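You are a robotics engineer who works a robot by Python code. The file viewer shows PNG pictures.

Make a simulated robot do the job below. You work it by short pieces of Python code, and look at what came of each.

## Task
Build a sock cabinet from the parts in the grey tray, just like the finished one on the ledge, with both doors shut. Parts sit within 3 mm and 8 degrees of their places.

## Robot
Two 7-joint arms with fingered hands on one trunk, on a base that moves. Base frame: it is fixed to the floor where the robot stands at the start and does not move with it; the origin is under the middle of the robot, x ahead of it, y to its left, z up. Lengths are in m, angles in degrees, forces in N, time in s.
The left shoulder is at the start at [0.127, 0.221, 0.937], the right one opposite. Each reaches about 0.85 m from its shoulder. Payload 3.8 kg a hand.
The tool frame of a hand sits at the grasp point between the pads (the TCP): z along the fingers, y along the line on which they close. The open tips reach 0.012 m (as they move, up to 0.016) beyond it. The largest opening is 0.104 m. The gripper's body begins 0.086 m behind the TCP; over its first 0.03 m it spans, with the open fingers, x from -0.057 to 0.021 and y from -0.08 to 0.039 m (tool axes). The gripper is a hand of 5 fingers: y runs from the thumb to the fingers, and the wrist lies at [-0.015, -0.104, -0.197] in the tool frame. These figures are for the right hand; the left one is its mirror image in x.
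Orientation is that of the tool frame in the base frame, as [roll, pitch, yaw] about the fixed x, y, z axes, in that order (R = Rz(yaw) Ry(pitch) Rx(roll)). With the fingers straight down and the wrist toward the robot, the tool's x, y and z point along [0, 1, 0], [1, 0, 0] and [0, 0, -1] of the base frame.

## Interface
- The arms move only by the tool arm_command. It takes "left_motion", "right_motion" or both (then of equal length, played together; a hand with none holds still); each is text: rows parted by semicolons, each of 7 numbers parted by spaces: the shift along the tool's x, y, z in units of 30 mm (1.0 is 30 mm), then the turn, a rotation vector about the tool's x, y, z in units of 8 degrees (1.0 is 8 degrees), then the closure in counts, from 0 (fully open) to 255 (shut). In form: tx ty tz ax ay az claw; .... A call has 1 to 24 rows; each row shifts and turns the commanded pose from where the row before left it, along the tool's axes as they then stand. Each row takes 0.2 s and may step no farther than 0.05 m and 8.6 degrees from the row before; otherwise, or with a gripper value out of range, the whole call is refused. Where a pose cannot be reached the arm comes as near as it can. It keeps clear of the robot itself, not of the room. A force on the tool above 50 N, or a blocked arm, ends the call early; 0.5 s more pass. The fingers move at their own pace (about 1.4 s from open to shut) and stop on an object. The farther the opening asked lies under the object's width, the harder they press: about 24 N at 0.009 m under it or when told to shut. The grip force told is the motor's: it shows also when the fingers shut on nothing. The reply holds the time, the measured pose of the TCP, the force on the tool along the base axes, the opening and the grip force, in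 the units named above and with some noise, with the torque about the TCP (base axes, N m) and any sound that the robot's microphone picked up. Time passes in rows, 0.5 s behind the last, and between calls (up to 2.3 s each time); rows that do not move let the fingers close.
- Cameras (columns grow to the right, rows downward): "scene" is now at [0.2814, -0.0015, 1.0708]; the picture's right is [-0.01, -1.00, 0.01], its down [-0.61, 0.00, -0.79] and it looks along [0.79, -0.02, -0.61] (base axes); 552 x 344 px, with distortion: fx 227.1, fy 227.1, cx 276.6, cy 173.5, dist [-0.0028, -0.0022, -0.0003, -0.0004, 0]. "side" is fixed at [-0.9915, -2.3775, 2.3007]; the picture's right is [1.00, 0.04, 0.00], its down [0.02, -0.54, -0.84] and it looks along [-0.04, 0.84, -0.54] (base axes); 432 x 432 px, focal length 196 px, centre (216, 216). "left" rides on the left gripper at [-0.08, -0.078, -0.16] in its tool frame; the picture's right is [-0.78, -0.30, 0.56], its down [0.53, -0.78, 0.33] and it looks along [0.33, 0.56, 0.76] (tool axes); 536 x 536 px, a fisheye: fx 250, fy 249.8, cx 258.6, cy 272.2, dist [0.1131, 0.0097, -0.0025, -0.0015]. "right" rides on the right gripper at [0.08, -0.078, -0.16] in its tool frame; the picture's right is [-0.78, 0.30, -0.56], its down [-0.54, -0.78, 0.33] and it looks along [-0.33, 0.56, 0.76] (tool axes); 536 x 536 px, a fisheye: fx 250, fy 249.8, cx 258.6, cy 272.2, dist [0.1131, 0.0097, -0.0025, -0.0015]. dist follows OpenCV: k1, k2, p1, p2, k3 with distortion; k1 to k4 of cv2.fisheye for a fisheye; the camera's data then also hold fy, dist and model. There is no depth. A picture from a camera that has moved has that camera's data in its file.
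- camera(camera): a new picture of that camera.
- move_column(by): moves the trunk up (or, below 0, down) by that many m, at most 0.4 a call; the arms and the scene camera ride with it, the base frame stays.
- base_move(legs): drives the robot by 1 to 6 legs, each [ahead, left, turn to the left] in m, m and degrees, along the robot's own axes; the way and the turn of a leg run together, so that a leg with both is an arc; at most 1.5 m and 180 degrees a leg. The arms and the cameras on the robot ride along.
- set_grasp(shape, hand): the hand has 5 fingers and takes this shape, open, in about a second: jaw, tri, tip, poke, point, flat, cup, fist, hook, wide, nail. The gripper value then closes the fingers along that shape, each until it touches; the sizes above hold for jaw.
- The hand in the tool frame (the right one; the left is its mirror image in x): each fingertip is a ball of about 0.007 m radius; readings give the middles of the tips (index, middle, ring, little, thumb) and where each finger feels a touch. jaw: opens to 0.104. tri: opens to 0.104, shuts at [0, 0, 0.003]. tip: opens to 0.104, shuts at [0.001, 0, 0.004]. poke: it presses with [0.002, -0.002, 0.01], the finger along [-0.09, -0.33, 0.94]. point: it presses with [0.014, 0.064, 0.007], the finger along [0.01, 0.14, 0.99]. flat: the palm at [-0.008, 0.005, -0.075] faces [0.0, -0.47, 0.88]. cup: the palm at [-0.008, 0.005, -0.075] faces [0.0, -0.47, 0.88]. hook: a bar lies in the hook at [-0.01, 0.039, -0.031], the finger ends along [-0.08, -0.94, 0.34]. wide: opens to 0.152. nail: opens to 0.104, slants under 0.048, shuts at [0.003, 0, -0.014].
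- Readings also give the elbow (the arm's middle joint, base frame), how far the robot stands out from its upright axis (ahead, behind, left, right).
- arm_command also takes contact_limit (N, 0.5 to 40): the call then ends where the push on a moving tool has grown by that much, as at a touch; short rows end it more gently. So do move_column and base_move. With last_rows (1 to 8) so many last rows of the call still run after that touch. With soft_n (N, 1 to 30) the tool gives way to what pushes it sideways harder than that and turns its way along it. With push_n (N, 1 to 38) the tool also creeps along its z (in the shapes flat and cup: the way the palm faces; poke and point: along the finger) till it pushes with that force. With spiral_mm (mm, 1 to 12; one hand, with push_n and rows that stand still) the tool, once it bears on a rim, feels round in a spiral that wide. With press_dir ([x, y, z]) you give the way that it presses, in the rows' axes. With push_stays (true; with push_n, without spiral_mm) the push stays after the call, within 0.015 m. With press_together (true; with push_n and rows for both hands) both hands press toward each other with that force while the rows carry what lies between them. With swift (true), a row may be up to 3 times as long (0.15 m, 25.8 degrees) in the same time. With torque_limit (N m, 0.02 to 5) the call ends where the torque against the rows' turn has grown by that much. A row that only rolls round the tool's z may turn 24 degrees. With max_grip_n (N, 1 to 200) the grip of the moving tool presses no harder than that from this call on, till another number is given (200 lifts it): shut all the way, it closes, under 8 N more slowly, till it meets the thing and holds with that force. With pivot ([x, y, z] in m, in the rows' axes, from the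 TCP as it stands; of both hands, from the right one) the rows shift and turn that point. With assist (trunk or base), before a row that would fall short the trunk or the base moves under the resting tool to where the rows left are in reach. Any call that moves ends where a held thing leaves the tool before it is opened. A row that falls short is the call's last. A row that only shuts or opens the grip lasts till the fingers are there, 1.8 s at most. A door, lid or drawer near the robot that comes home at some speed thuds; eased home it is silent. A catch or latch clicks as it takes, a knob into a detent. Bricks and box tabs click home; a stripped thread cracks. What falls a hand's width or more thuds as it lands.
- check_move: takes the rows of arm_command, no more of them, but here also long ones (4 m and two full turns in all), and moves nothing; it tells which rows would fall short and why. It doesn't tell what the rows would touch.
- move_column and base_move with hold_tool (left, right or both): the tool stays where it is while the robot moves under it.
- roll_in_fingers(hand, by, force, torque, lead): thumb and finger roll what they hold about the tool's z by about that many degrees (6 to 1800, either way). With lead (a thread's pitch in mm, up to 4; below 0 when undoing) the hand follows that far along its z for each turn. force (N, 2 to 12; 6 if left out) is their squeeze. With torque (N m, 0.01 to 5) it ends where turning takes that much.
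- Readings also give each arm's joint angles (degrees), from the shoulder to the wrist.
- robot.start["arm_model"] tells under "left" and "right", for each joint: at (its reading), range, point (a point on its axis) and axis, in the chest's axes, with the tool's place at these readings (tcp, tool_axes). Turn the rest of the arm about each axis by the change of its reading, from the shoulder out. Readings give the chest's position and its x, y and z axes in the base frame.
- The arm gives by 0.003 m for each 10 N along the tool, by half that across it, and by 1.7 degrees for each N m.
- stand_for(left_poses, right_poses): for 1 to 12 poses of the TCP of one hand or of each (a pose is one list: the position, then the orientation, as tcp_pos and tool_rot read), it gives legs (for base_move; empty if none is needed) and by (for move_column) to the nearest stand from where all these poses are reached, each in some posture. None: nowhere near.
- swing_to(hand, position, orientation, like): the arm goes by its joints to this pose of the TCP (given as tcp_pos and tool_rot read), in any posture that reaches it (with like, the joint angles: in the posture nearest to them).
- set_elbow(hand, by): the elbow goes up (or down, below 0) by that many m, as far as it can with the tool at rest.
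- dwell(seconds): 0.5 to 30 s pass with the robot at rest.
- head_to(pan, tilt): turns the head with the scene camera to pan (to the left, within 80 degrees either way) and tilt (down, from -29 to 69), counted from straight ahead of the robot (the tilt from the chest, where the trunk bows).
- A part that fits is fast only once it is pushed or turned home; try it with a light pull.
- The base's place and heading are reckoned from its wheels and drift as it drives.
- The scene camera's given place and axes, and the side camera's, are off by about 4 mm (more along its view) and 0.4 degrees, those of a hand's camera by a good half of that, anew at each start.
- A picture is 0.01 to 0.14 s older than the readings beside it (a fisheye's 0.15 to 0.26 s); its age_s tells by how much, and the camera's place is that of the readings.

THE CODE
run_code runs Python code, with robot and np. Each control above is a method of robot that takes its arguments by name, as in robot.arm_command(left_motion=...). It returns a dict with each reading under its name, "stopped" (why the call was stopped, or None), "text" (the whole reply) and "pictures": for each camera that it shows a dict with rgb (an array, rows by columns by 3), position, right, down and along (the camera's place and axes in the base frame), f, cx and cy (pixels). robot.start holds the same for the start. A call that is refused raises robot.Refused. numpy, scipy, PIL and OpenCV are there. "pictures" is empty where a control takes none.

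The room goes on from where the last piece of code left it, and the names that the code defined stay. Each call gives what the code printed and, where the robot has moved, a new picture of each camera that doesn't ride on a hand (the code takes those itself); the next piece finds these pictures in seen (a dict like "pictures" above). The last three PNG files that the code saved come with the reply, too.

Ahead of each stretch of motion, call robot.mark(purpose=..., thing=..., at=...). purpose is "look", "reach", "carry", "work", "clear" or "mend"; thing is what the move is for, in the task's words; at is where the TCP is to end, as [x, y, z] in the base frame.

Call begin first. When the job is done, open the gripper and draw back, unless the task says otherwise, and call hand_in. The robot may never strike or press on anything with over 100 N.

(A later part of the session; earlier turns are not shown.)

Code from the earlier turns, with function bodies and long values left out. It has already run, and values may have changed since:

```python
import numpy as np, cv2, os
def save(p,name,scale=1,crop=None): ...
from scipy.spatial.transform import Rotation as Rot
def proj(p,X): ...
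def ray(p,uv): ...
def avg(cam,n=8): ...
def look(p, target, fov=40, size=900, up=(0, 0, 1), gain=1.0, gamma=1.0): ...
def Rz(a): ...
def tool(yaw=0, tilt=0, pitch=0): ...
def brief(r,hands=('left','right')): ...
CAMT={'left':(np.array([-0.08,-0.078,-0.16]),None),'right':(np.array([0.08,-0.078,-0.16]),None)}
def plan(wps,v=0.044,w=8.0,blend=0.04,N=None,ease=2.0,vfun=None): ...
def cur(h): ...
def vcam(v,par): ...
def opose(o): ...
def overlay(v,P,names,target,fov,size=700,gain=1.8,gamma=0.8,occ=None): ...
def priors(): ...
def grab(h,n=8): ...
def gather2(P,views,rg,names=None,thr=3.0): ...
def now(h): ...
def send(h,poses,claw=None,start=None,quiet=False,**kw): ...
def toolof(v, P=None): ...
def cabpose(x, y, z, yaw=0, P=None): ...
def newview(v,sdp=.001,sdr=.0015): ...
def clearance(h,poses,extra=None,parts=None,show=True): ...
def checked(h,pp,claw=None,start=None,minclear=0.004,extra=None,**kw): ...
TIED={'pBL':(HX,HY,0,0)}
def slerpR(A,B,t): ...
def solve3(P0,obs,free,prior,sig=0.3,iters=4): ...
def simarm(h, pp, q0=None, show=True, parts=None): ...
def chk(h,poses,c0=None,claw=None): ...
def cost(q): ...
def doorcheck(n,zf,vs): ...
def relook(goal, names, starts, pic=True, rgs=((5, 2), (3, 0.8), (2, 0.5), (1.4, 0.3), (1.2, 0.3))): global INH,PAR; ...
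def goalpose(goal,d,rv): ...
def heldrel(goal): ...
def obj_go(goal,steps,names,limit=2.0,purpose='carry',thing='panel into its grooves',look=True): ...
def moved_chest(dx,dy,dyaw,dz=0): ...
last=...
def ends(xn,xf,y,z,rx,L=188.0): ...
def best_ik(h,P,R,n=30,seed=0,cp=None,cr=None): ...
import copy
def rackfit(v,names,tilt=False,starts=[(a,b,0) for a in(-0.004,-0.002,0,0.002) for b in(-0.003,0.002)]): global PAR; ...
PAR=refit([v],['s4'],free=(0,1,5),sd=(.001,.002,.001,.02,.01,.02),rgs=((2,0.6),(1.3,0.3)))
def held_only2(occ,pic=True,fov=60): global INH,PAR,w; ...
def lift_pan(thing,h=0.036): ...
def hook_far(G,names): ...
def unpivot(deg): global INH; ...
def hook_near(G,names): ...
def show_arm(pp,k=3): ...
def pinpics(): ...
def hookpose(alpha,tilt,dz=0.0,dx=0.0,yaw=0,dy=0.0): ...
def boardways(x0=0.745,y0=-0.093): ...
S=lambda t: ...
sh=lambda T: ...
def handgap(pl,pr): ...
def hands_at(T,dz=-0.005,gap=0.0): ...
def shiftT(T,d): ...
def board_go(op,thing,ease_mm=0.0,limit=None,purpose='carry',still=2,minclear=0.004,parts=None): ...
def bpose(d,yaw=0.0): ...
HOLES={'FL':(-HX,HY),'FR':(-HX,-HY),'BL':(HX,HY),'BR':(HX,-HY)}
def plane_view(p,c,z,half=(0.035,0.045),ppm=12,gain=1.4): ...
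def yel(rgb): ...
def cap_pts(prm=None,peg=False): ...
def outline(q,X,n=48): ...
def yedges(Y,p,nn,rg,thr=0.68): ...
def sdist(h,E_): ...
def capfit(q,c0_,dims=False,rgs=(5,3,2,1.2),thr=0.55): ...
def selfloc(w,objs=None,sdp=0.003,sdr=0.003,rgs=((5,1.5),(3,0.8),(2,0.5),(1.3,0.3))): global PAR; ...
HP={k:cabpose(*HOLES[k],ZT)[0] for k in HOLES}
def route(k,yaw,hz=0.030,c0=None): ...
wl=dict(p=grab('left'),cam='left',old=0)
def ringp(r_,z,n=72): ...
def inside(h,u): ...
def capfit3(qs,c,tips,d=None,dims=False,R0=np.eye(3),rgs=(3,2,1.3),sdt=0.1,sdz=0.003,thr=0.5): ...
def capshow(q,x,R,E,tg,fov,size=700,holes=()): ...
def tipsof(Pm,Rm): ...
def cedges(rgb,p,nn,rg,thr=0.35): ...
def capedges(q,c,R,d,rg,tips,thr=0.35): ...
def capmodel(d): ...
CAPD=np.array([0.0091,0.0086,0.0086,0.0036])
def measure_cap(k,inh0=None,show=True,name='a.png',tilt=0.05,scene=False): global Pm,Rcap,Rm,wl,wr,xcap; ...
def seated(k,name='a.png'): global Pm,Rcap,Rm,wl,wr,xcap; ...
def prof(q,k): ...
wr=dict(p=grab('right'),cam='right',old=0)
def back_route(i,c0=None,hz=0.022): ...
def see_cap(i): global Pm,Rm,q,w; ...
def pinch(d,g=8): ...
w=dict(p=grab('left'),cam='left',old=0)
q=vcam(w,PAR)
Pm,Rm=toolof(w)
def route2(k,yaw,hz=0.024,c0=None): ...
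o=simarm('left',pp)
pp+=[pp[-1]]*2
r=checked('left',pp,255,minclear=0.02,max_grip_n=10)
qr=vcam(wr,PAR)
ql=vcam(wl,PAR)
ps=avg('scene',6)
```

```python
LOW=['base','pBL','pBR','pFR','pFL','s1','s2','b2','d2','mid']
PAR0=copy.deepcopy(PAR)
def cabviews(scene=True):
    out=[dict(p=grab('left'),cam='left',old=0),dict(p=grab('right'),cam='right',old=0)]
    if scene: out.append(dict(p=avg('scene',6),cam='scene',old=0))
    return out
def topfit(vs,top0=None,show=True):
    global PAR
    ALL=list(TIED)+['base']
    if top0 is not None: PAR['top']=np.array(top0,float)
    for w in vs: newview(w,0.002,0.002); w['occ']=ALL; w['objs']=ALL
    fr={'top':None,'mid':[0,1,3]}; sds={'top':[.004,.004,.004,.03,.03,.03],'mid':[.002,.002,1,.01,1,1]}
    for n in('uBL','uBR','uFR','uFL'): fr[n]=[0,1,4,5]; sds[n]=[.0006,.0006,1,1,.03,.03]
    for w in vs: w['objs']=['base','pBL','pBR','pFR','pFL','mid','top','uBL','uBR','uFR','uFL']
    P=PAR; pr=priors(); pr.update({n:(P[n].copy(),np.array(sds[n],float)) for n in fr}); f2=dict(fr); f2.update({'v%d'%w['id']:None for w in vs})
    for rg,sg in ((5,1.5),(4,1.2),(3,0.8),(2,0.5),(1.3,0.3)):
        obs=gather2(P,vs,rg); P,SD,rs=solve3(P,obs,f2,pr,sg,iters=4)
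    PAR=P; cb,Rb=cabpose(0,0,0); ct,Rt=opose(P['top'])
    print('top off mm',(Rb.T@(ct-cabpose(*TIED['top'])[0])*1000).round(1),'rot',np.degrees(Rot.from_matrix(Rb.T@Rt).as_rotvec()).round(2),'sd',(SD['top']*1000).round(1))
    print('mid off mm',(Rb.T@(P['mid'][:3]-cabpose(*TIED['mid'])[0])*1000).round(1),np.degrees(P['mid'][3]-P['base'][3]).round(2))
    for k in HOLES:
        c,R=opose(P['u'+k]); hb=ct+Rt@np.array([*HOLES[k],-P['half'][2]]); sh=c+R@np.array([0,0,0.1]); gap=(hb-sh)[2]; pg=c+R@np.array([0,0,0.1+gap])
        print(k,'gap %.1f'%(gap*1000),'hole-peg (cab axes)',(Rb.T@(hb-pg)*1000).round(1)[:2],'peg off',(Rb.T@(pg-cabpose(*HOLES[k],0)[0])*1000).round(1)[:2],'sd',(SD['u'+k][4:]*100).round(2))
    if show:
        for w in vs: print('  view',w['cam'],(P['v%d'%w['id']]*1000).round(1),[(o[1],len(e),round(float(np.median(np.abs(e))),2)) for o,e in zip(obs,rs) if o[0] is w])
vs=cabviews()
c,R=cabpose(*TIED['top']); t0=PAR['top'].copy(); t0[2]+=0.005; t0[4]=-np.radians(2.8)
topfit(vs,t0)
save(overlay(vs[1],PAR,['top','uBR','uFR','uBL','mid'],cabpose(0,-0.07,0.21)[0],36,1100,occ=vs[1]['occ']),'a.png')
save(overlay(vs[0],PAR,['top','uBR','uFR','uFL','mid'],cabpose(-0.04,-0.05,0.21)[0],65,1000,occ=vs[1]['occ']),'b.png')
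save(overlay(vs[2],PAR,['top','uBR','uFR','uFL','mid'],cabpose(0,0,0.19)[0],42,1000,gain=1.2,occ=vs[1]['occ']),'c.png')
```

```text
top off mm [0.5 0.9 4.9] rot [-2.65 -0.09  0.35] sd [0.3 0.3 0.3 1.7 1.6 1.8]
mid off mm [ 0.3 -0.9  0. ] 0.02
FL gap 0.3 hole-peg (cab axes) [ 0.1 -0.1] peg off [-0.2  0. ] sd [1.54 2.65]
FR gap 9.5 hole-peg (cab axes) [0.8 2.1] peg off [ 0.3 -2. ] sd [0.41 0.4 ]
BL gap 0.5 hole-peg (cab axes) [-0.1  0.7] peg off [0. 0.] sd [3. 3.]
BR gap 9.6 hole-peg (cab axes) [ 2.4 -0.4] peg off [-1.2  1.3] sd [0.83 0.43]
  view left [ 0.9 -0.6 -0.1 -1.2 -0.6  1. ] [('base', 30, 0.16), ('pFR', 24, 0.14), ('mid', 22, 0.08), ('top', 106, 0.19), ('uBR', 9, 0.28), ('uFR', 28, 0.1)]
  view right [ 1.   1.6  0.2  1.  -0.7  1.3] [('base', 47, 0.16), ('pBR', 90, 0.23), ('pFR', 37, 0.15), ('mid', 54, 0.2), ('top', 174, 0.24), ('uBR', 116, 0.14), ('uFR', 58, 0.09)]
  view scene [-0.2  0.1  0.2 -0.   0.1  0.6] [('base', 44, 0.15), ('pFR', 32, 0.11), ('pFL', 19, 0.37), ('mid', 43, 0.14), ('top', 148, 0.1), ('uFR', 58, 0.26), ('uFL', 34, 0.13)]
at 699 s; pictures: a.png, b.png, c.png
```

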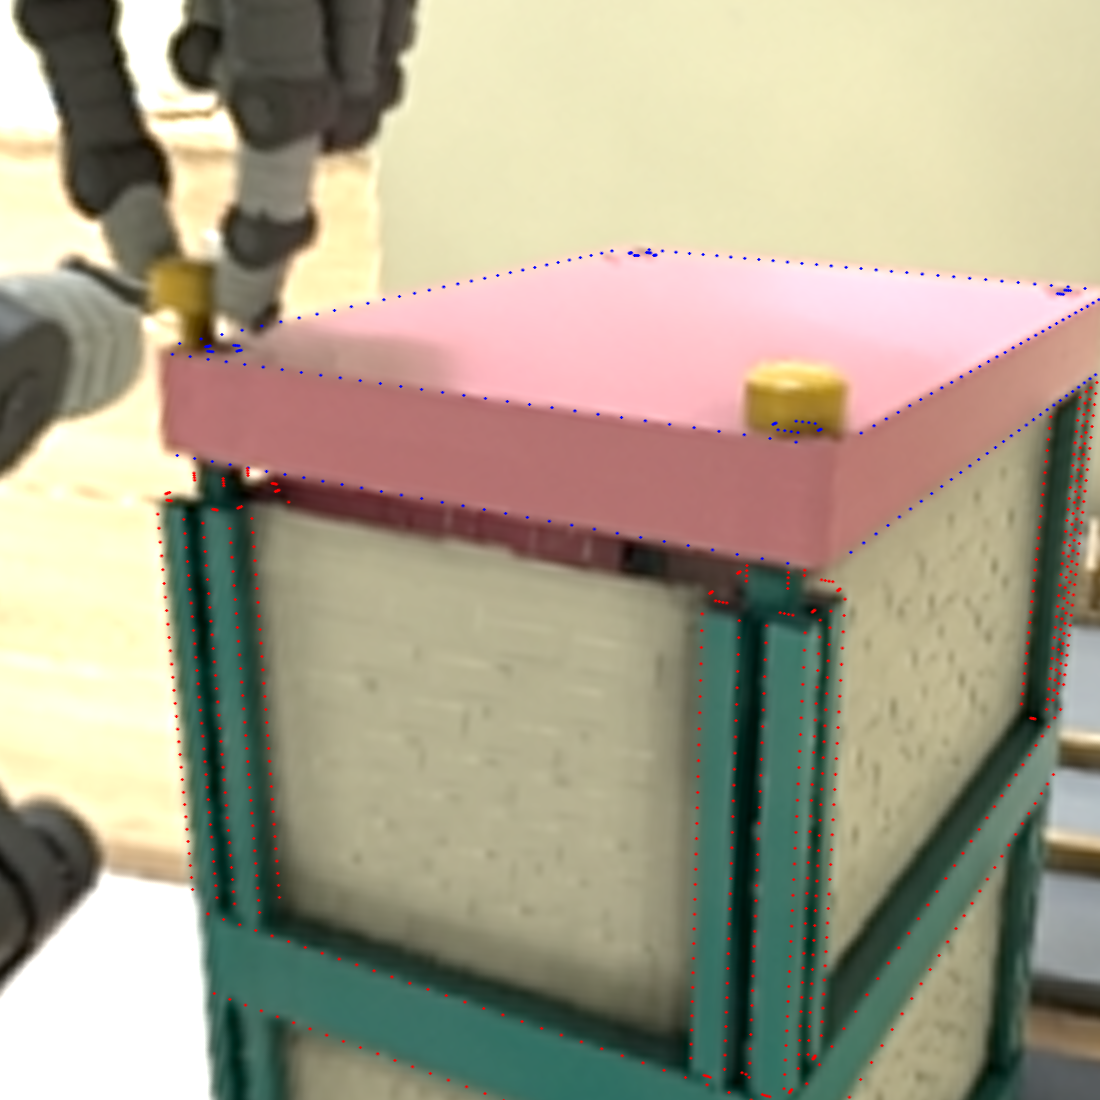

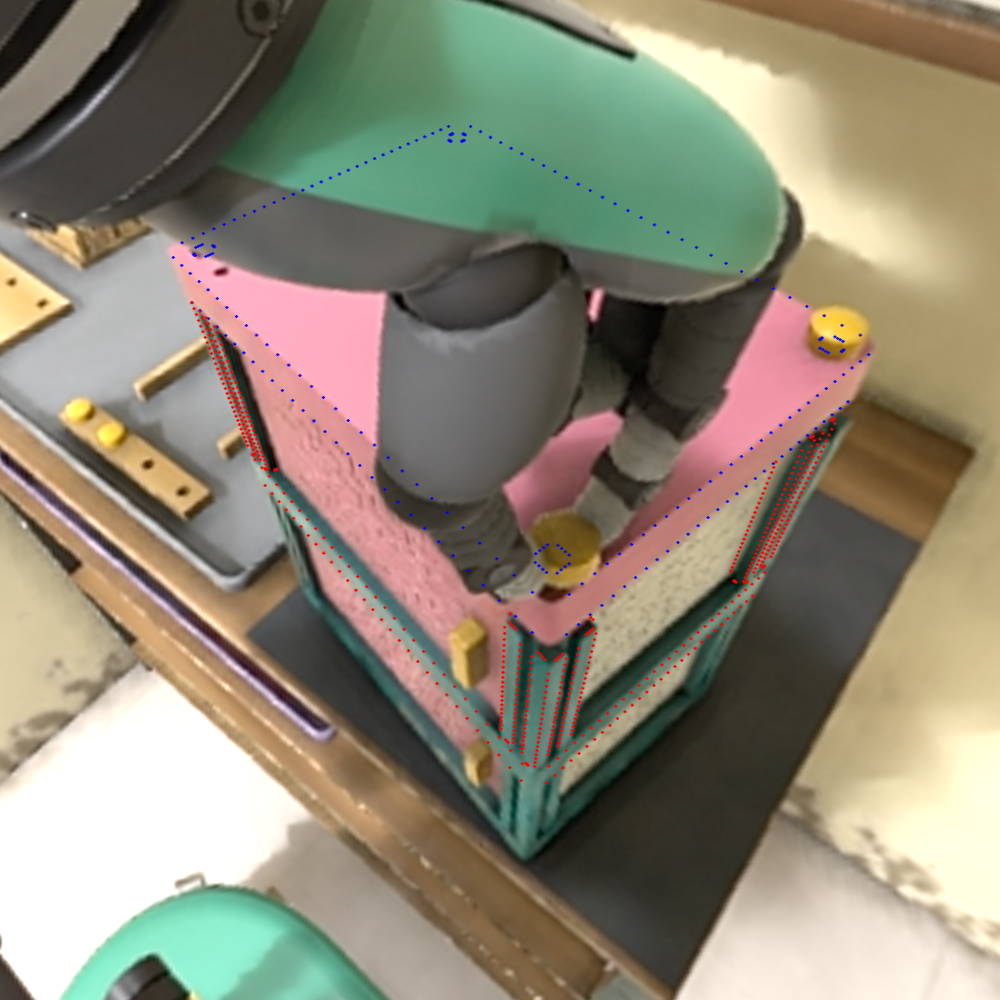

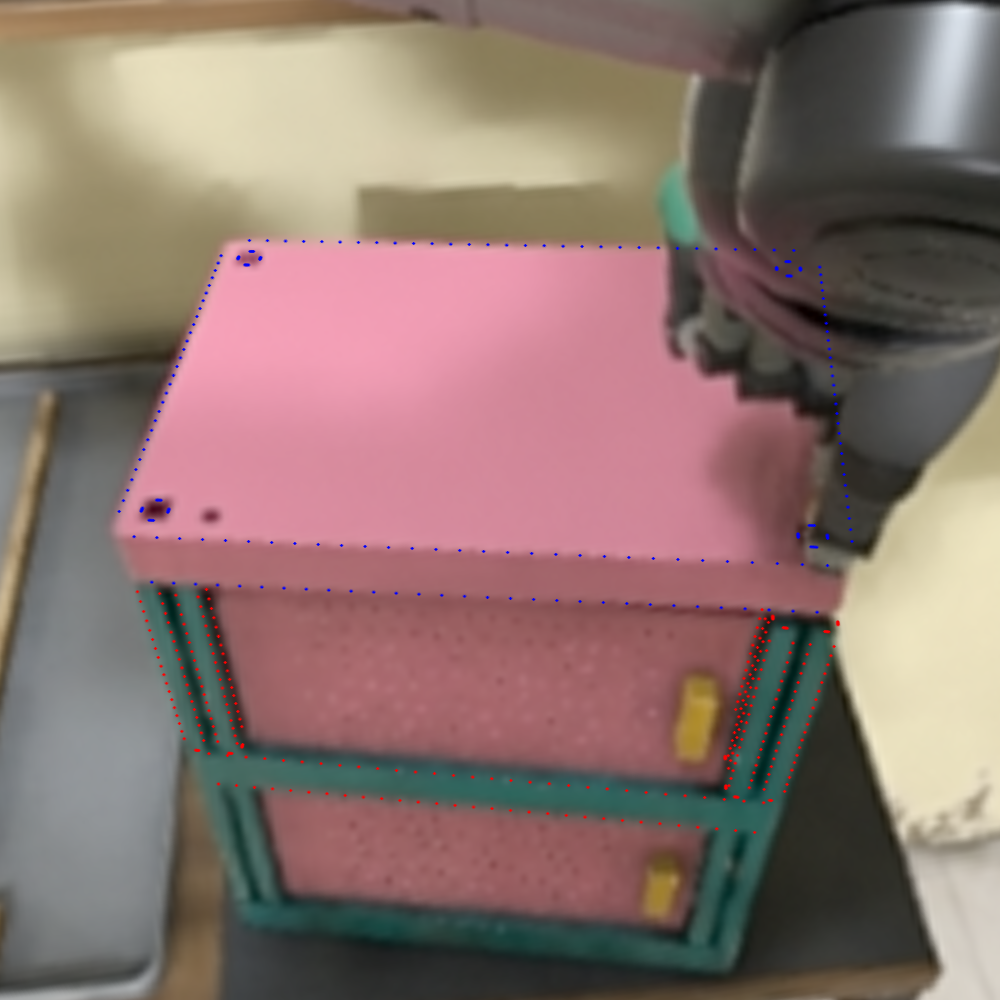

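```python
def holeof(k):
    ct,Rt=opose(PAR['top']); return ct+Rt@np.array([*HOLES[k],PAR['half'][2]]),Rt
def capshow(q,x,R,E,tg,fov,size=700,holes=()):
    V=look(q,tg,fov,size,gain=1.5,gamma=0.8)
    for X in capmodel(x[5:]):
        for u in outline(V,X@R.T+x[:3],40)[0]: cv2.circle(V['rgb'],tuple((u*16).astype(int)),20,(255,0,0),-1,cv2.LINE_AA,4)
    for e in E:
        if len(e):
            for u in proj(V,q['position']+ray(q,e)): cv2.circle(V['rgb'],tuple((u*16).astype(int)),24,(0,255,0),-1,cv2.LINE_AA,4)
    for k in holes:
        c,Rb=holeof(k); X=np.array([[a,b,0] for a,b in((1,1),(1,-1),(-1,-1),(-1,1))])*0.0043@Rb.T+c
        cv2.polylines(V['rgb'],[(proj(V,X)*16).astype(np.int32)],True,(0,200,255),1,cv2.LINE_AA,4)
    return V['rgb']
def cap_in(vs,k,inh0=None,tilt=0.06,name='a.png'):
    global Pm,Rm,xcap,Rcap
    Pm,Rm=toolof(vs[0]); ql,qr=vcam(vs[0],PAR),vcam(vs[1],PAR); tips=tipsof(Pm,Rm); f=np.array(last['left_fingertips']); mid=(f[0]+f[4])/2
    c=Pm+Rm@(np.array([mid[0],mid[1],0.009]) if inh0 is None else inh0)
    xcap,Rcap,E=capfit3([ql,qr],c,tips,sdt=tilt); H,Rt=holeof(k); tip=xcap[:3]-Rcap[:,2]*CAPD[2]
    print('hand',Pm,'cap',xcap[:3],'tilt',np.degrees(xcap[3:5]).round(1),'in hand',(Rm.T@(xcap[:3]-Pm)*1000).round(1),'tips mid',(mid*1000).round(1),'tip-hole mm',((tip-H)*1000).round(1),'n',[[len(e) for e in ee] for ee in E])
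    tg=(xcap[:3]+H)/2; fr=np.degrees(0.058/np.linalg.norm(tg-qr['position']))
    save(np.hstack([capshow(ql,xcap,Rcap,E[0],tg,16,holes=[k]),capshow(qr,xcap,Rcap,E[1],tg,fr,holes=[k])]),name)
    return tip-H
e=cap_in(vs,'FR'); print('cur-now',(cur('left')[0]-now('left')[0])*1000, 'real-now',(Pm-now('left')[0])*1000)
```

```text
hand [ 0.6148 -0.4933  1.0991] cap [ 0.6133 -0.4953  1.0909] tilt [3.  1.1] in hand [-2.3 -1.   8.2] tips mid [-1.4 -1.6  3.8] tip-hole mm [-3.4 -4.8  0.3] n [[25, 0], [8, 18]]
cur-now [ 0.8593 -1.3582  5.5492] real-now [ 0.5808 -2.1551  5.3493]
at 702 s; pictures: scene, side, a.png
```

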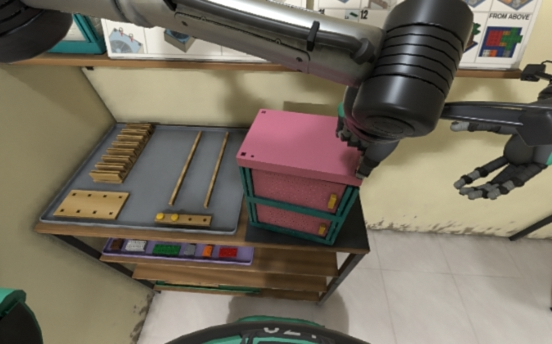

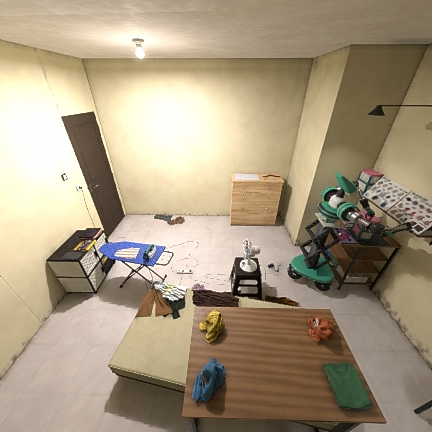

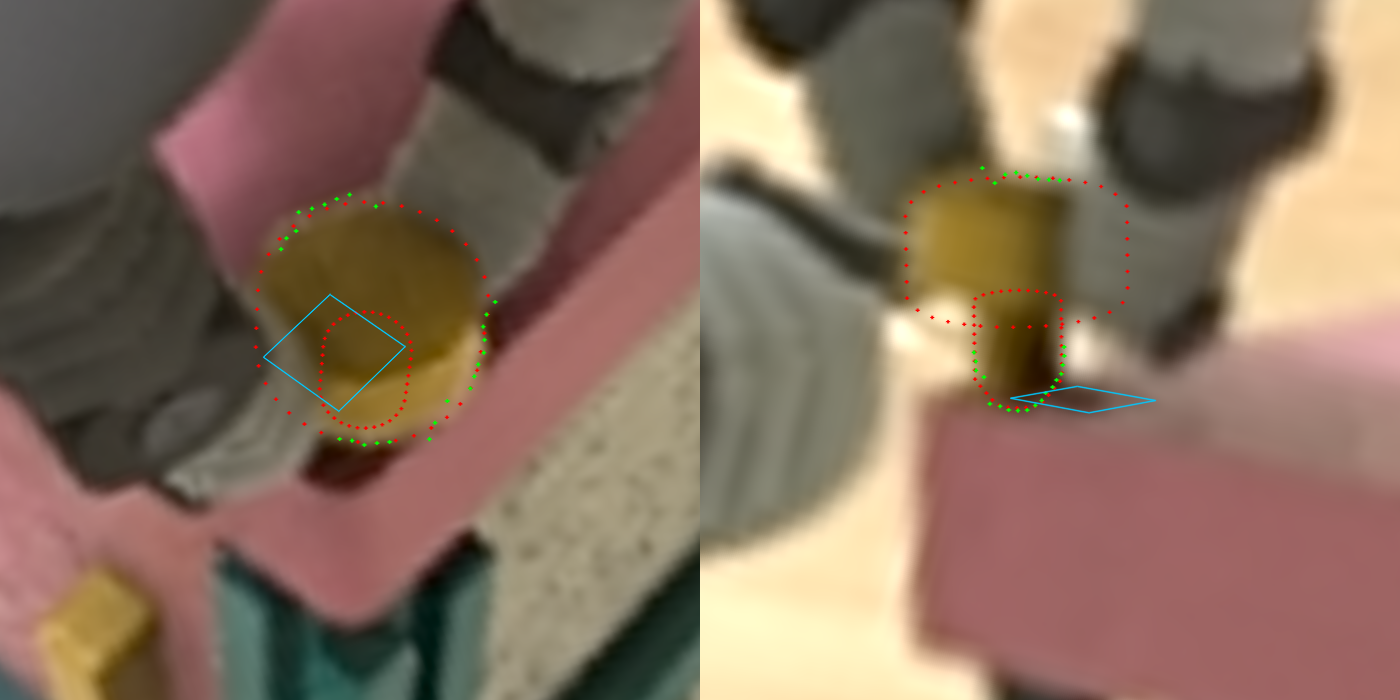

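```python
robot.mark(purpose='mend',thing='second cap and top board',at=list(holeof('FR')[0]+[0,0,0.02]))
c0=now('left')
d=np.array([0.0037,0.0033,0.0085])
pp=[(c0[0]+d*f,c0[1]) for f in ([0,0,0.3],[0,0,0.7],[0.2,0.2,1],[0.7,0.7,1],[1,1,1],[1,1,1],[1,1,1])]
send('left',pp,255,start=c0)
vs=cabviews(); topfit(vs,show=False); e=cap_in(vs,'FR',tilt=0.1); print('cur-now',(cur('left')[0]-now('left')[0])*1000, 'real-now',(Pm-now('left')[0])*1000)
```

```text
t=703.8 stopped=None
L pos [0.6165, -0.4893, 1.1017] rot [179.9, 0.1, 75.2] F [-0.6, 0.4, 0.3] T [0.0, 0.01, 0.0] w 0.0109 gf 10.3 q [111.6, 14.1, -92.7, 119.9, 69.2, -83.9, 94.1] elbow [0.5723, -0.1266, 1.3335]
left_mean force: [0.24, 0.53, 0.23]
left_touch: [[-0.0019, 0.0075, 0.0035], -, -, -, [-0.0007, -0.0104, 0.0032]]
right_mean force: [0.19, 0.16, 0.1]
left joints allow a turn about the tool's z of: [230.0, -110.0]
stops so far: 2
  err mm [-1.4 -1.5 -0.6] deg [-0.22  0.03  0.14]
top off mm [0.3 0.8 4.7] rot [-2.67 -0.02  0.3 ] sd [0.3 0.3 0.4 1.7 1.6 1.8]
mid off mm [ 0.3 -1.2  0. ] -0.02
FL gap 0.1 hole-peg (cab axes) [-0.2 -0.2] peg off [0.1 0. ] sd [1.54 2.65]
FR gap 9.3 hole-peg (cab axes) [0.6 1.3] peg off [ 0.3 -1.3] sd [0.43 0.45]
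BL gap 0.1 hole-peg (cab axes) [-0.2  0.5] peg off [0. 0.] sd [3. 3.]
BR gap 9.4 hole-peg (cab axes) [1.7 0. ] peg off [-0.8  0.7] sd [2.36 1.02]
hand [ 0.6173 -0.4898  1.102 ] cap [ 0.6158 -0.4924  1.0941] tilt [ 1.5 -7.1] in hand [-2.9 -0.8  7.9] tips mid [-0.6 -1.3  3.2] tip-hole mm [ 0.6 -2.1  3.8] n [[26, 0], [10, 23]]
cur-now [-1.2764 -0.9972 -0.3387] real-now [-0.4487 -1.4522 -0.0564]
at 708 s; pictures: scene, side, a.png
```

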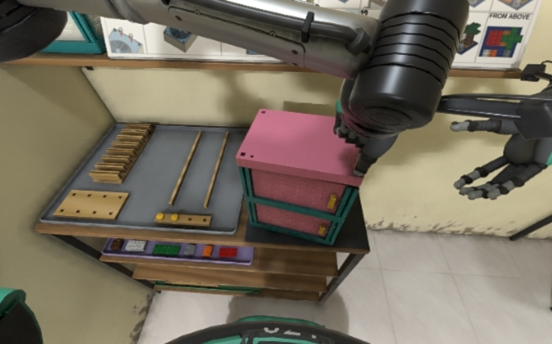

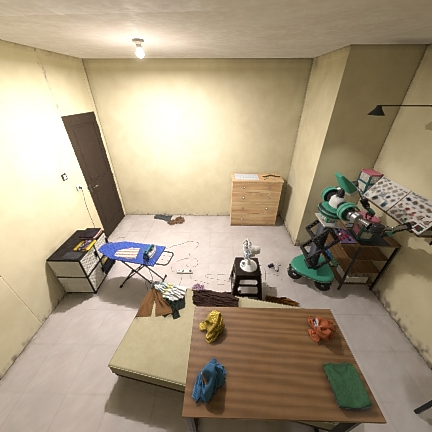

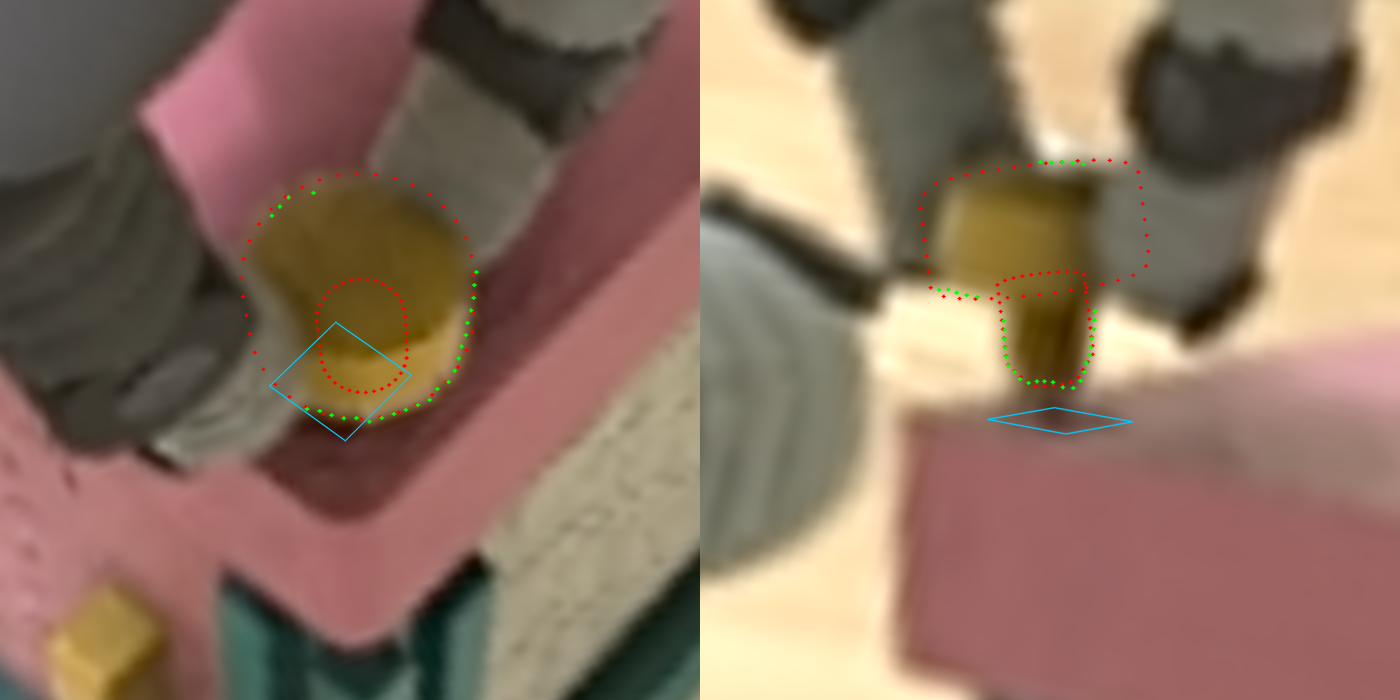

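```python
e=cap_in(vs,'FR',tilt=0.015)
def insert(dxy,depth,lim=3.5):
    c0=now('left'); dxy=np.r_[dxy,0]; n=int(np.ceil(depth/0.0015))
    pp=[(c0[0]+dxy*0.6+[0,0,-0.0003],c0[1]),(c0[0]+dxy+[0,0,-0.001],c0[1])]+[(c0[0]+dxy+[0,0,-z],c0[1]) for z in np.linspace(0.001,depth,n)[1:]]; pp+=[pp[-1]]*2
    send('left',pp,255,start=c0,contact_limit=lim)
insert([0.0003,0.0013],0.0095)
vs=cabviews(); topfit(vs,show=False); e=cap_in(vs,'FR',tilt=0.02,name='b.png'); print('cur-now',(cur('left')[0]-now('left')[0])*1000, 'real-now',(Pm-now('left')[0])*1000)
```

```text
hand [ 0.6173 -0.4898  1.102 ] cap [ 0.6158 -0.4925  1.0942] tilt [ 0.5 -7.5] in hand [-3.  -0.8  7.8] tips mid [-0.6 -1.3  3.2] tip-hole mm [ 0.6 -2.3  3.8] n [[25, 0], [9, 21]]
t=712.4 stopped=None
L pos [0.618, -0.4864, 1.0902] rot [179.8, 0.2, 75.3] F [0.1, -1.0, 0.6] T [0.01, -0.04, -0.05] w 0.0088 gf 10.3 q [110.6, 14.4, -93.9, 120.7, 67.6, -83.4, 94.9] elbow [0.577, -0.1203, 1.3274]
left_mean force: [-0.6, 0.21, 0.02]
left_touch: [[-0.0027, 0.0083, 0.0047], -, -, -, [-0.002, -0.01, 0.003]]
right_mean force: [-0.01, -0.01, 0.42]
left joints allow a turn about the tool's z of: [230.0, -110.0]
stops so far: 2
  err mm [-0.1  0.6 -2.3] deg [-0.24 -0.15  0.24]
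top off mm [-0.4  2.   4.6] rot [-1.49 -1.83  0.66] sd [0.3 0.3 0.3 1.7 1.7 1.9]
mid off mm [ 0.1 -1.3  0. ] 0.04
FL gap -0.0 hole-peg (cab axes) [-0.7 -0.1] peg off [-0.4  1. ] sd [1.57 2.63]
FR gap 5.2 hole-peg (cab axes) [0.1 0.4] peg off [0.9 0.6] sd [0.43 0.48]
BL gap 4.0 hole-peg (cab axes) [-1.2  2.4] peg off [0. 0.] sd [3. 3.]
BR gap 9.3 hole-peg (cab axes) [-0.3  5.3] peg off [ 1.3 -2.8] sd [0.8  0.44]
hand [ 0.6175 -0.487   1.0905] cap [ 0.6158 -0.4896  1.0816] tilt [ 3.6 -0.6] in hand [-2.8 -0.9  8.9] tips mid [-0.6 -1.3  3.2] tip-hole mm [ 0.1  0.6 -4.7] n [[30, 0], [7, 0]]
cur-now [-0.0297  0.5651 -2.3165] real-now [-0.6372 -0.1826 -2.0061]
at 716 s; pictures: scene, side, a.png, b.png
```

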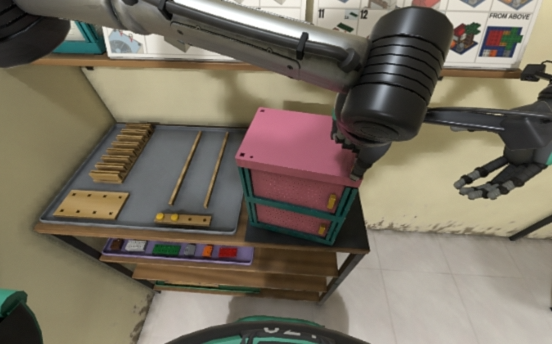

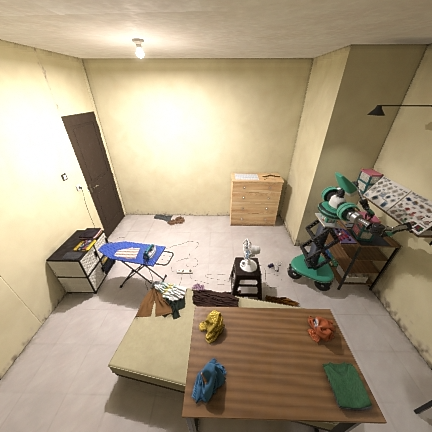

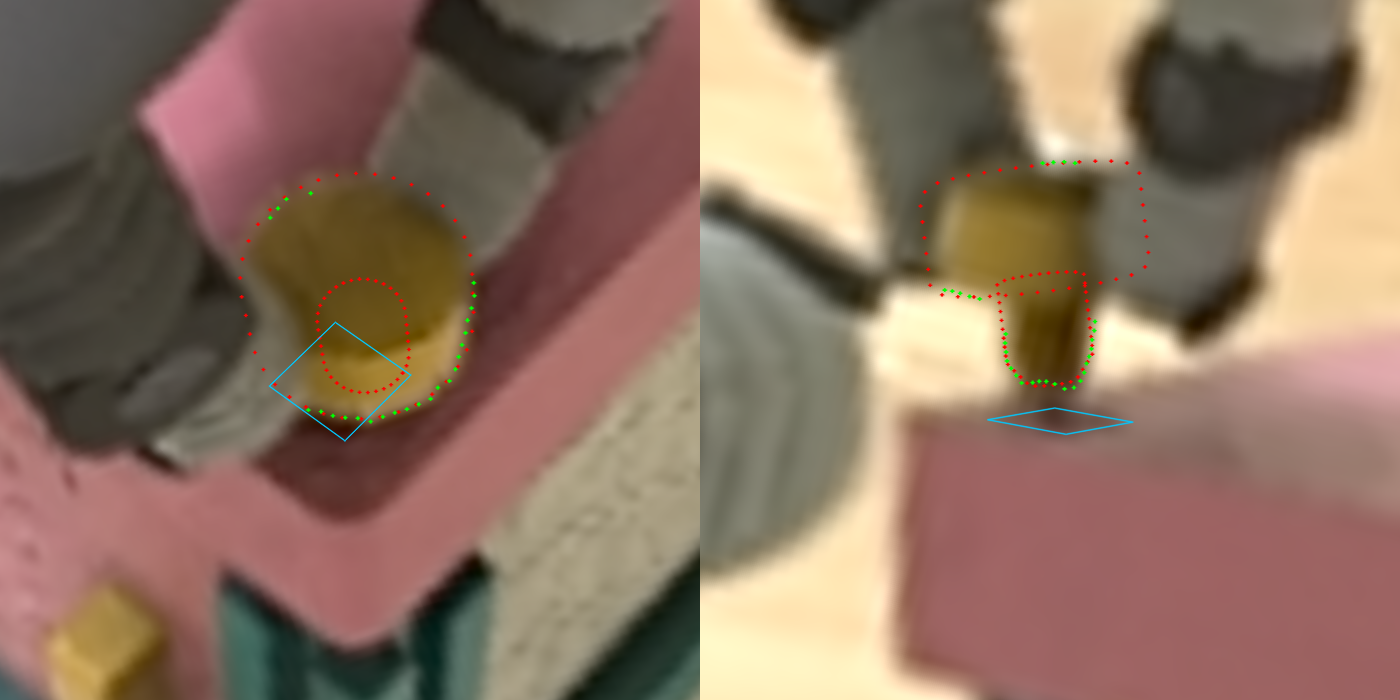

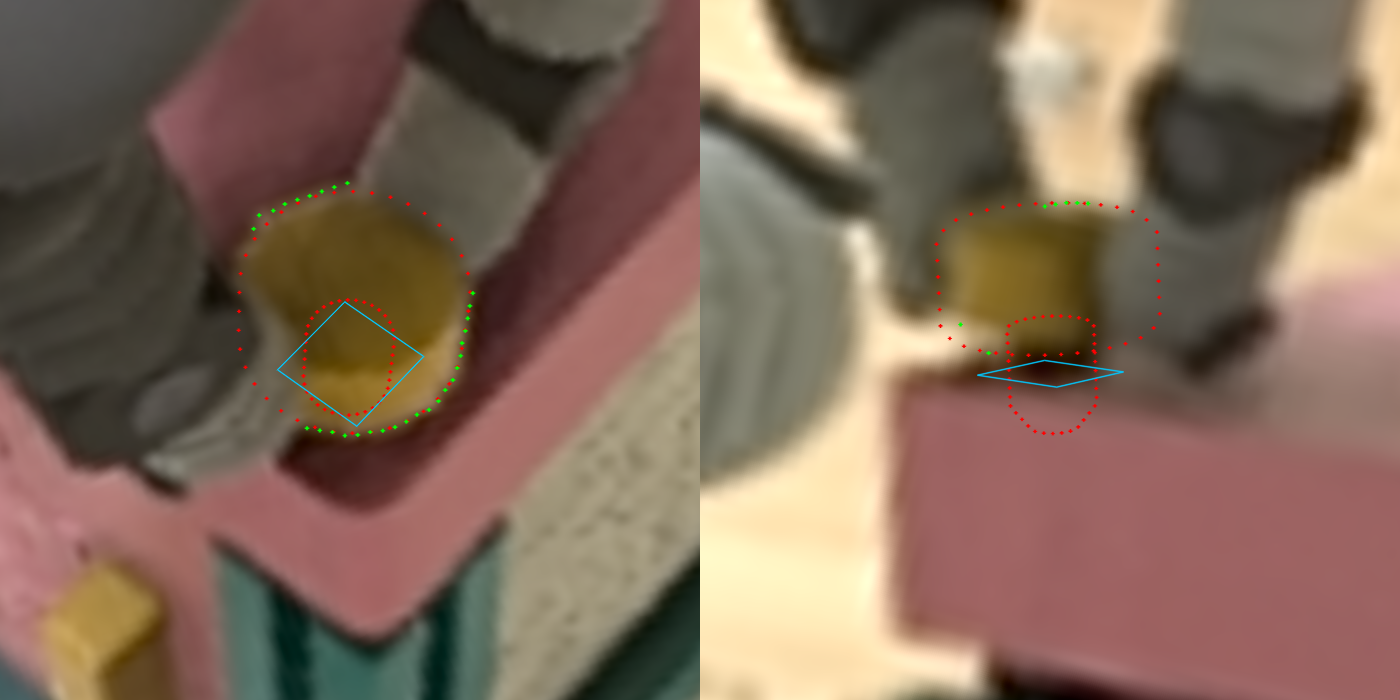

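```python
save(overlay(vs[1],PAR,['top','uBR','uFR','uBL','mid'],cabpose(0,-0.07,0.21)[0],36,1100,occ=vs[1]['occ']),'a.png')
save(look(vcam(vs[1],PAR),cabpose(0.064,-0.099,0.225)[0],14,900,gain=2.5,gamma=0.8)['rgb'],'b.png')
save(overlay(vs[0],PAR,['top','uBR','uFR','uFL','mid'],cabpose(0.03,-0.1,0.21)[0],45,1000,occ=vs[1]['occ']),'c.png')
```

```text
at 716 s; pictures: a.png, b.png, c.png
```

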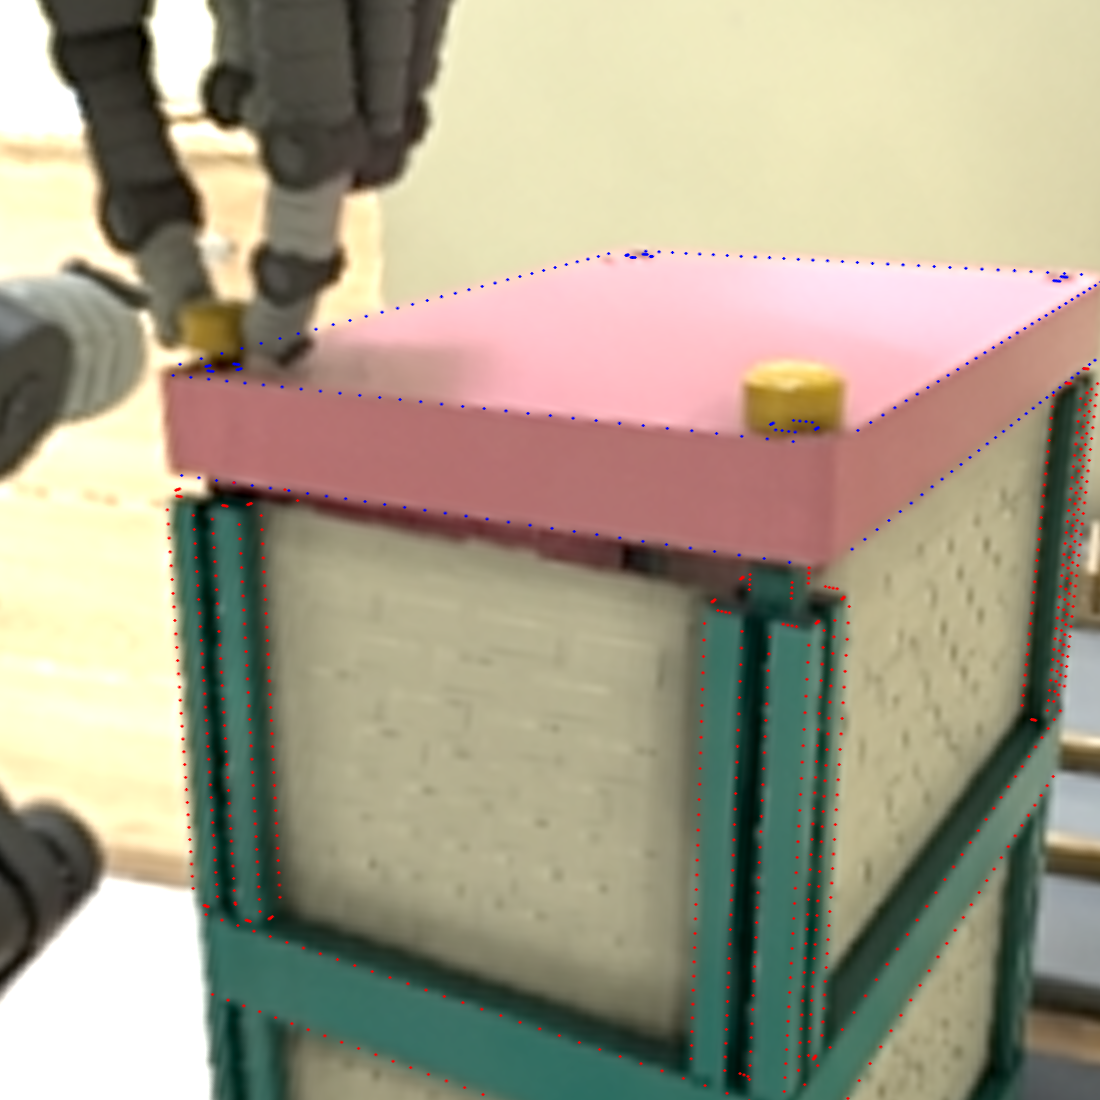

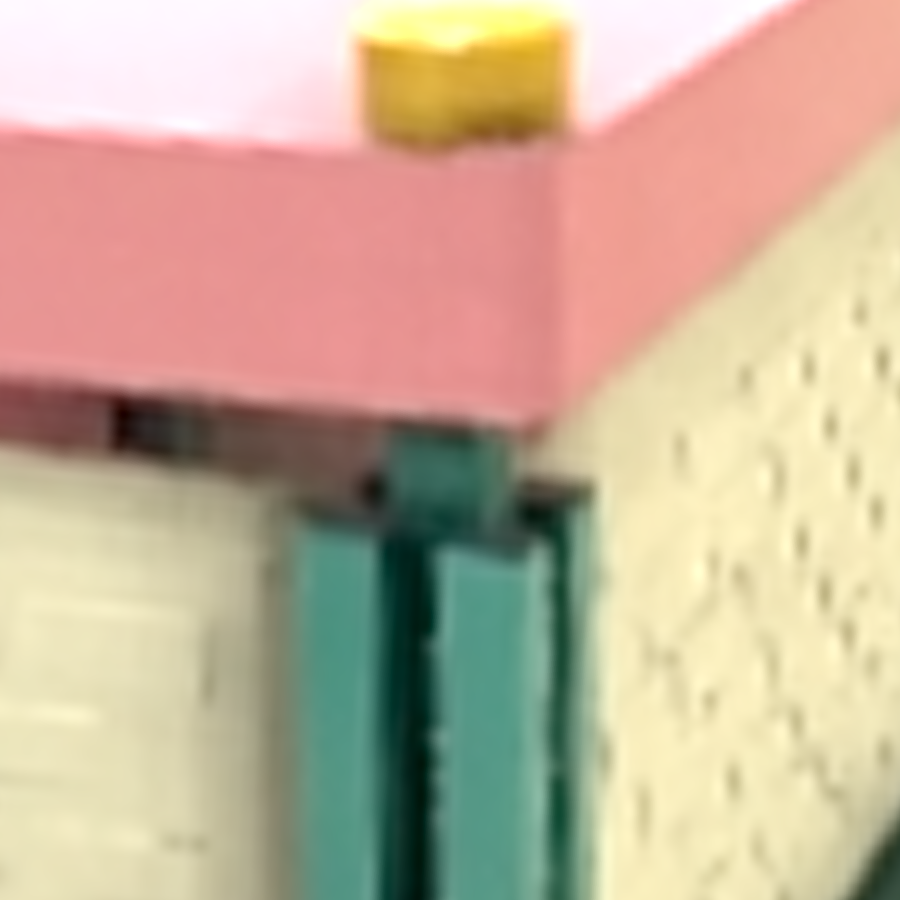

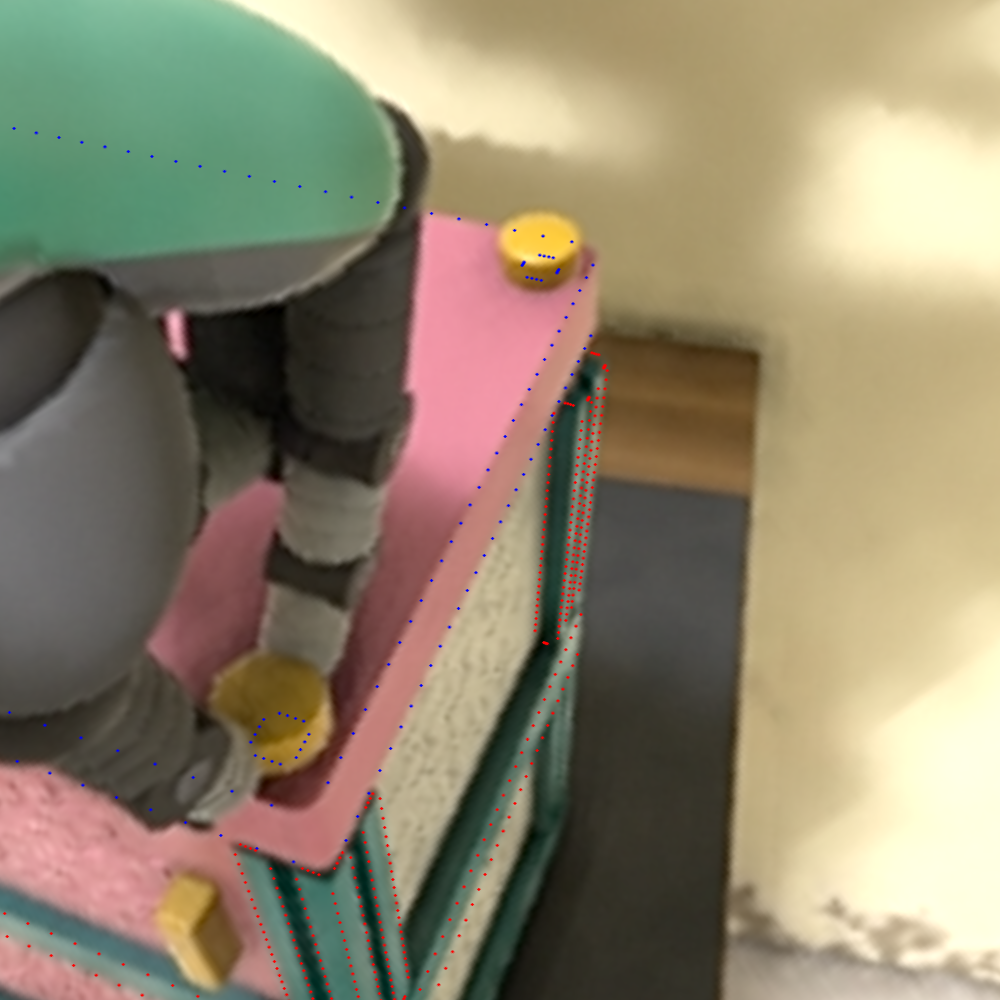

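```python
cr=now('right'); print(cr[0]); print(cr[1].round(2)); print('cam',vcam(vs[1],PAR)['position'])
cb,Rb=cabpose(0,0,0); cP,RP=opose(PAR['uBR']); face=cP+RP@np.array([0,-0.0099,0.088]); print('face',face,'push dir',Rb[:,1])
TIPP=np.array([0.002,-0.002,0.010]); FD=np.array([-0.09,-0.33,0.94])
POKE=np.array([[0,0.0,0.003,0.007],[-0.002,0.008,-0.02,0.009],[-0.003,0.018,-0.04,0.011],[0,-0.035,-0.04,0.014],[0.03,0.01,-0.035,0.02]])
def rpose(yaw,pitch,roll):
    z=np.array([np.cos(np.radians(pitch))*np.cos(np.radians(yaw)),np.cos(np.radians(pitch))*np.sin(np.radians(yaw)),-np.sin(np.radians(pitch))]); x=np.cross([0,0,-1],z); x/=np.linalg.norm(x); y=np.cross(z,x)
    return np.stack([x,y,z],1)@Rz(roll)
z=cr[1][:,2]; yaw0=np.degrees(np.arctan2(z[1],z[0])); p0=-np.degrees(np.arcsin(z[2])); print(yaw0,p0,np.degrees(Rot.from_matrix(rpose(yaw0,p0,0).T@cr[1]).as_rotvec()))
for yaw,pitch,roll in [(yaw0,p0,-30),(yaw0,p0,30),(80,20,-30),(80,20,0),(70,20,-30),(70,15,-30),(80,10,-30),(80,20,-50),(90,10,-30),(60,20,-30)]:
    R=rpose(yaw,pitch,roll); P=face-Rb[:,1]*0.008-R@TIPP; pp=plan([cr,(P-Rb[:,1]*0.03,R),(P,R),(P+Rb[:,1]*0.016,R)],v=0.03,w=7)
    print(round(yaw),round(pitch),roll,len(pp),'cam',(P+R@CAMT['right'][0]).round(3),'finger',(R@FD).round(2)); clearance('right',pp); simarm('right',pp); print('  ',chk('right',pp)[:100])
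```

```text
[ 0.6669 -0.6752  1.075 ]
[[ 0.88 -0.45 -0.14]
 [-0.05 -0.38  0.92]
 [-0.47 -0.81 -0.36]]
cam [ 0.7987 -0.7974  1.1597]
face [ 0.7402 -0.5258  1.0388] push dir [0.1767 0.9843 0.    ]
98.79162242522354 20.995060535615455 [ 0.     -0.     30.1605]
99 21 -30 12 cam [ 0.788 -0.648  1.198] finger [-0.39  0.92 -0.11]
clear mm: ledge 42 (row 0, s11), top 43 (row 11, s10), uBR 51 (row 11, s10)
arm: max err 0.0000, least margin 14, end q [ 83.  69. -87. 107. -70.  53. -89.] elbow [ 0.428 -0.871  1.221]
  links clear mm: ledge 122 (row 11), poster 125 (row 11), top 163 (row 11)
   every row is in reach
99 21 30 8 cam [ 0.868 -0.665  1.124] finger [-0.07  1.   -0.03]
clear mm: ledge -19 (row 4, s11), poster 14 (row 2, s11), top 39 (row 7, s10)
arm: max err 0.0000, least margin 13, end q [ 89.  50. -90.  81. -53.  91. -49.] elbow [ 0.507 -0.814  1.226]
  links clear mm: ledge 39 (row 7), poster 47 (row 7), top 156 (row 7)
   every row is in reach
80 20 -30 11 cam [ 0.748 -0.66   1.196] finger [-0.07  0.99 -0.1 ]
clear mm: top 43 (row 10, s10), ledge 44 (row 0, s11), uBR 50 (row 10, s10)
arm: max err 0.0000, least margin 15, end q [ 85.  75. -91. 121. -90.  43. -56.] elbow [ 0.4   -0.884  1.226]
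  links clear mm: ledge 125 (row 0), poster 135 (row 0), top 154 (row 10)
   every row is in reach
80 20 0 8 cam [ 0.794 -0.679  1.168] finger [ 0.08  1.   -0.01]
clear mm: top 42 (row 7, s10), ledge 42 (row 0, s11), uBR 51 (row 7, s10)
arm: max err 0.0000, least margin 15, end q [ 88.  68. -90. 110. -71.  61. -45.] elbow [ 0.434 -0.869  1.229]
  links clear mm: ledge 123 (row 0), poster 133 (row 0), top 159 (row 7)
   every row is in reach
70 20 -30 11 cam [ 0.726 -0.66   1.196] finger [ 0.1   0.99 -0.1 ]
clear mm: top 40 (row 10, s10), ledge 45 (row 0, s11), uBR 49 (row 10, s10)
arm: max err 0.0000, least margin 15, end q [  85.   76.  -92.  127. -105.   44.  -34.] elbow [ 0.394 -0.886  1.227]
  links clear mm: ledge 126 (row 0), poster 136 (row 0), top 142 (row 10)
   every row is in reach
70 15 -30 11 cam [ 0.721 -0.673  1.185] finger [ 0.1   0.99 -0.01]
clear mm: top 43 (row 10, s10), ledge 45 (row 0, s11), uBR 49 (row 10, s10)
arm: max err 0.0000, least margin 15, end q [  83.   78.  -93.  127. -104.   37.  -36.] elbow [ 0.384 -0.889  1.225]
  links clear mm: ledge 126 (row 0), poster 137 (row 0), top 144 (row 10)
   every row is in reach
80 10 -30 12 cam [ 0.744 -0.686  1.173] finger [-0.07  1.    0.07]
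clear mm: ledge 44 (row 0, s11), top 50 (row 11, s10), uBR 51 (row 11, s10)
arm: max err 0.0000, least margin 15, end q [ 81.  78. -93. 119. -79.  32. -68.] elbow [ 0.387 -0.888  1.222]
  links clear mm: ledge 125 (row 0), poster 135 (row 0), top 160 (row 11)
   every row is in reach
80 20 -50 14 cam [ 0.711 -0.652  1.2  ] finger [-0.14  0.97 -0.19]
clear mm: ledge 44 (row 0, s11), top 45 (row 13, s10), uBR 50 (row 13, s10)
arm: max err 0.0000, least margin 14, end q [  82.   79.  -93.  125. -105.   29.  -62.] elbow [ 0.381 -0.89   1.223]
  links clear mm: ledge 125 (row 0), poster 135 (row 0), top 149 (row 13)
   every row is in reach
90 10 -30 12 cam [ 0.77  -0.682  1.173] finger [-0.24  0.97  0.07]
clear mm: ledge 43 (row 0, s11), top 52 (row 11, s10), poster 52 (row 0, s11)
arm: max err 0.0000, least margin 14, end q [ 80.  74. -90. 111. -63.  40. -89.] elbow [ 0.403 -0.882  1.217]
  links clear mm: ledge 124 (row 0), poster 131 (row 11), top 167 (row 11)
   every row is in reach
60 20 -30 11 cam [ 0.704 -0.656  1.196] finger [ 0.27  0.96 -0.1 ]
clear mm: top 34 (row 10, s10), ledge 46 (row 0, s11), uBR 48 (row 10, s10)
arm: max err 0.0000, least margin 12, end q [  85.   76.  -93.  132. -119.   48.  -13.] elbow [ 0.397 -0.885  1.227]
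  links clear mm: ledge 127 (row 0), top 128 (row 10), poster 138 (row 0)
   every row is in reach
at 724 s; pictures: scene, side
```

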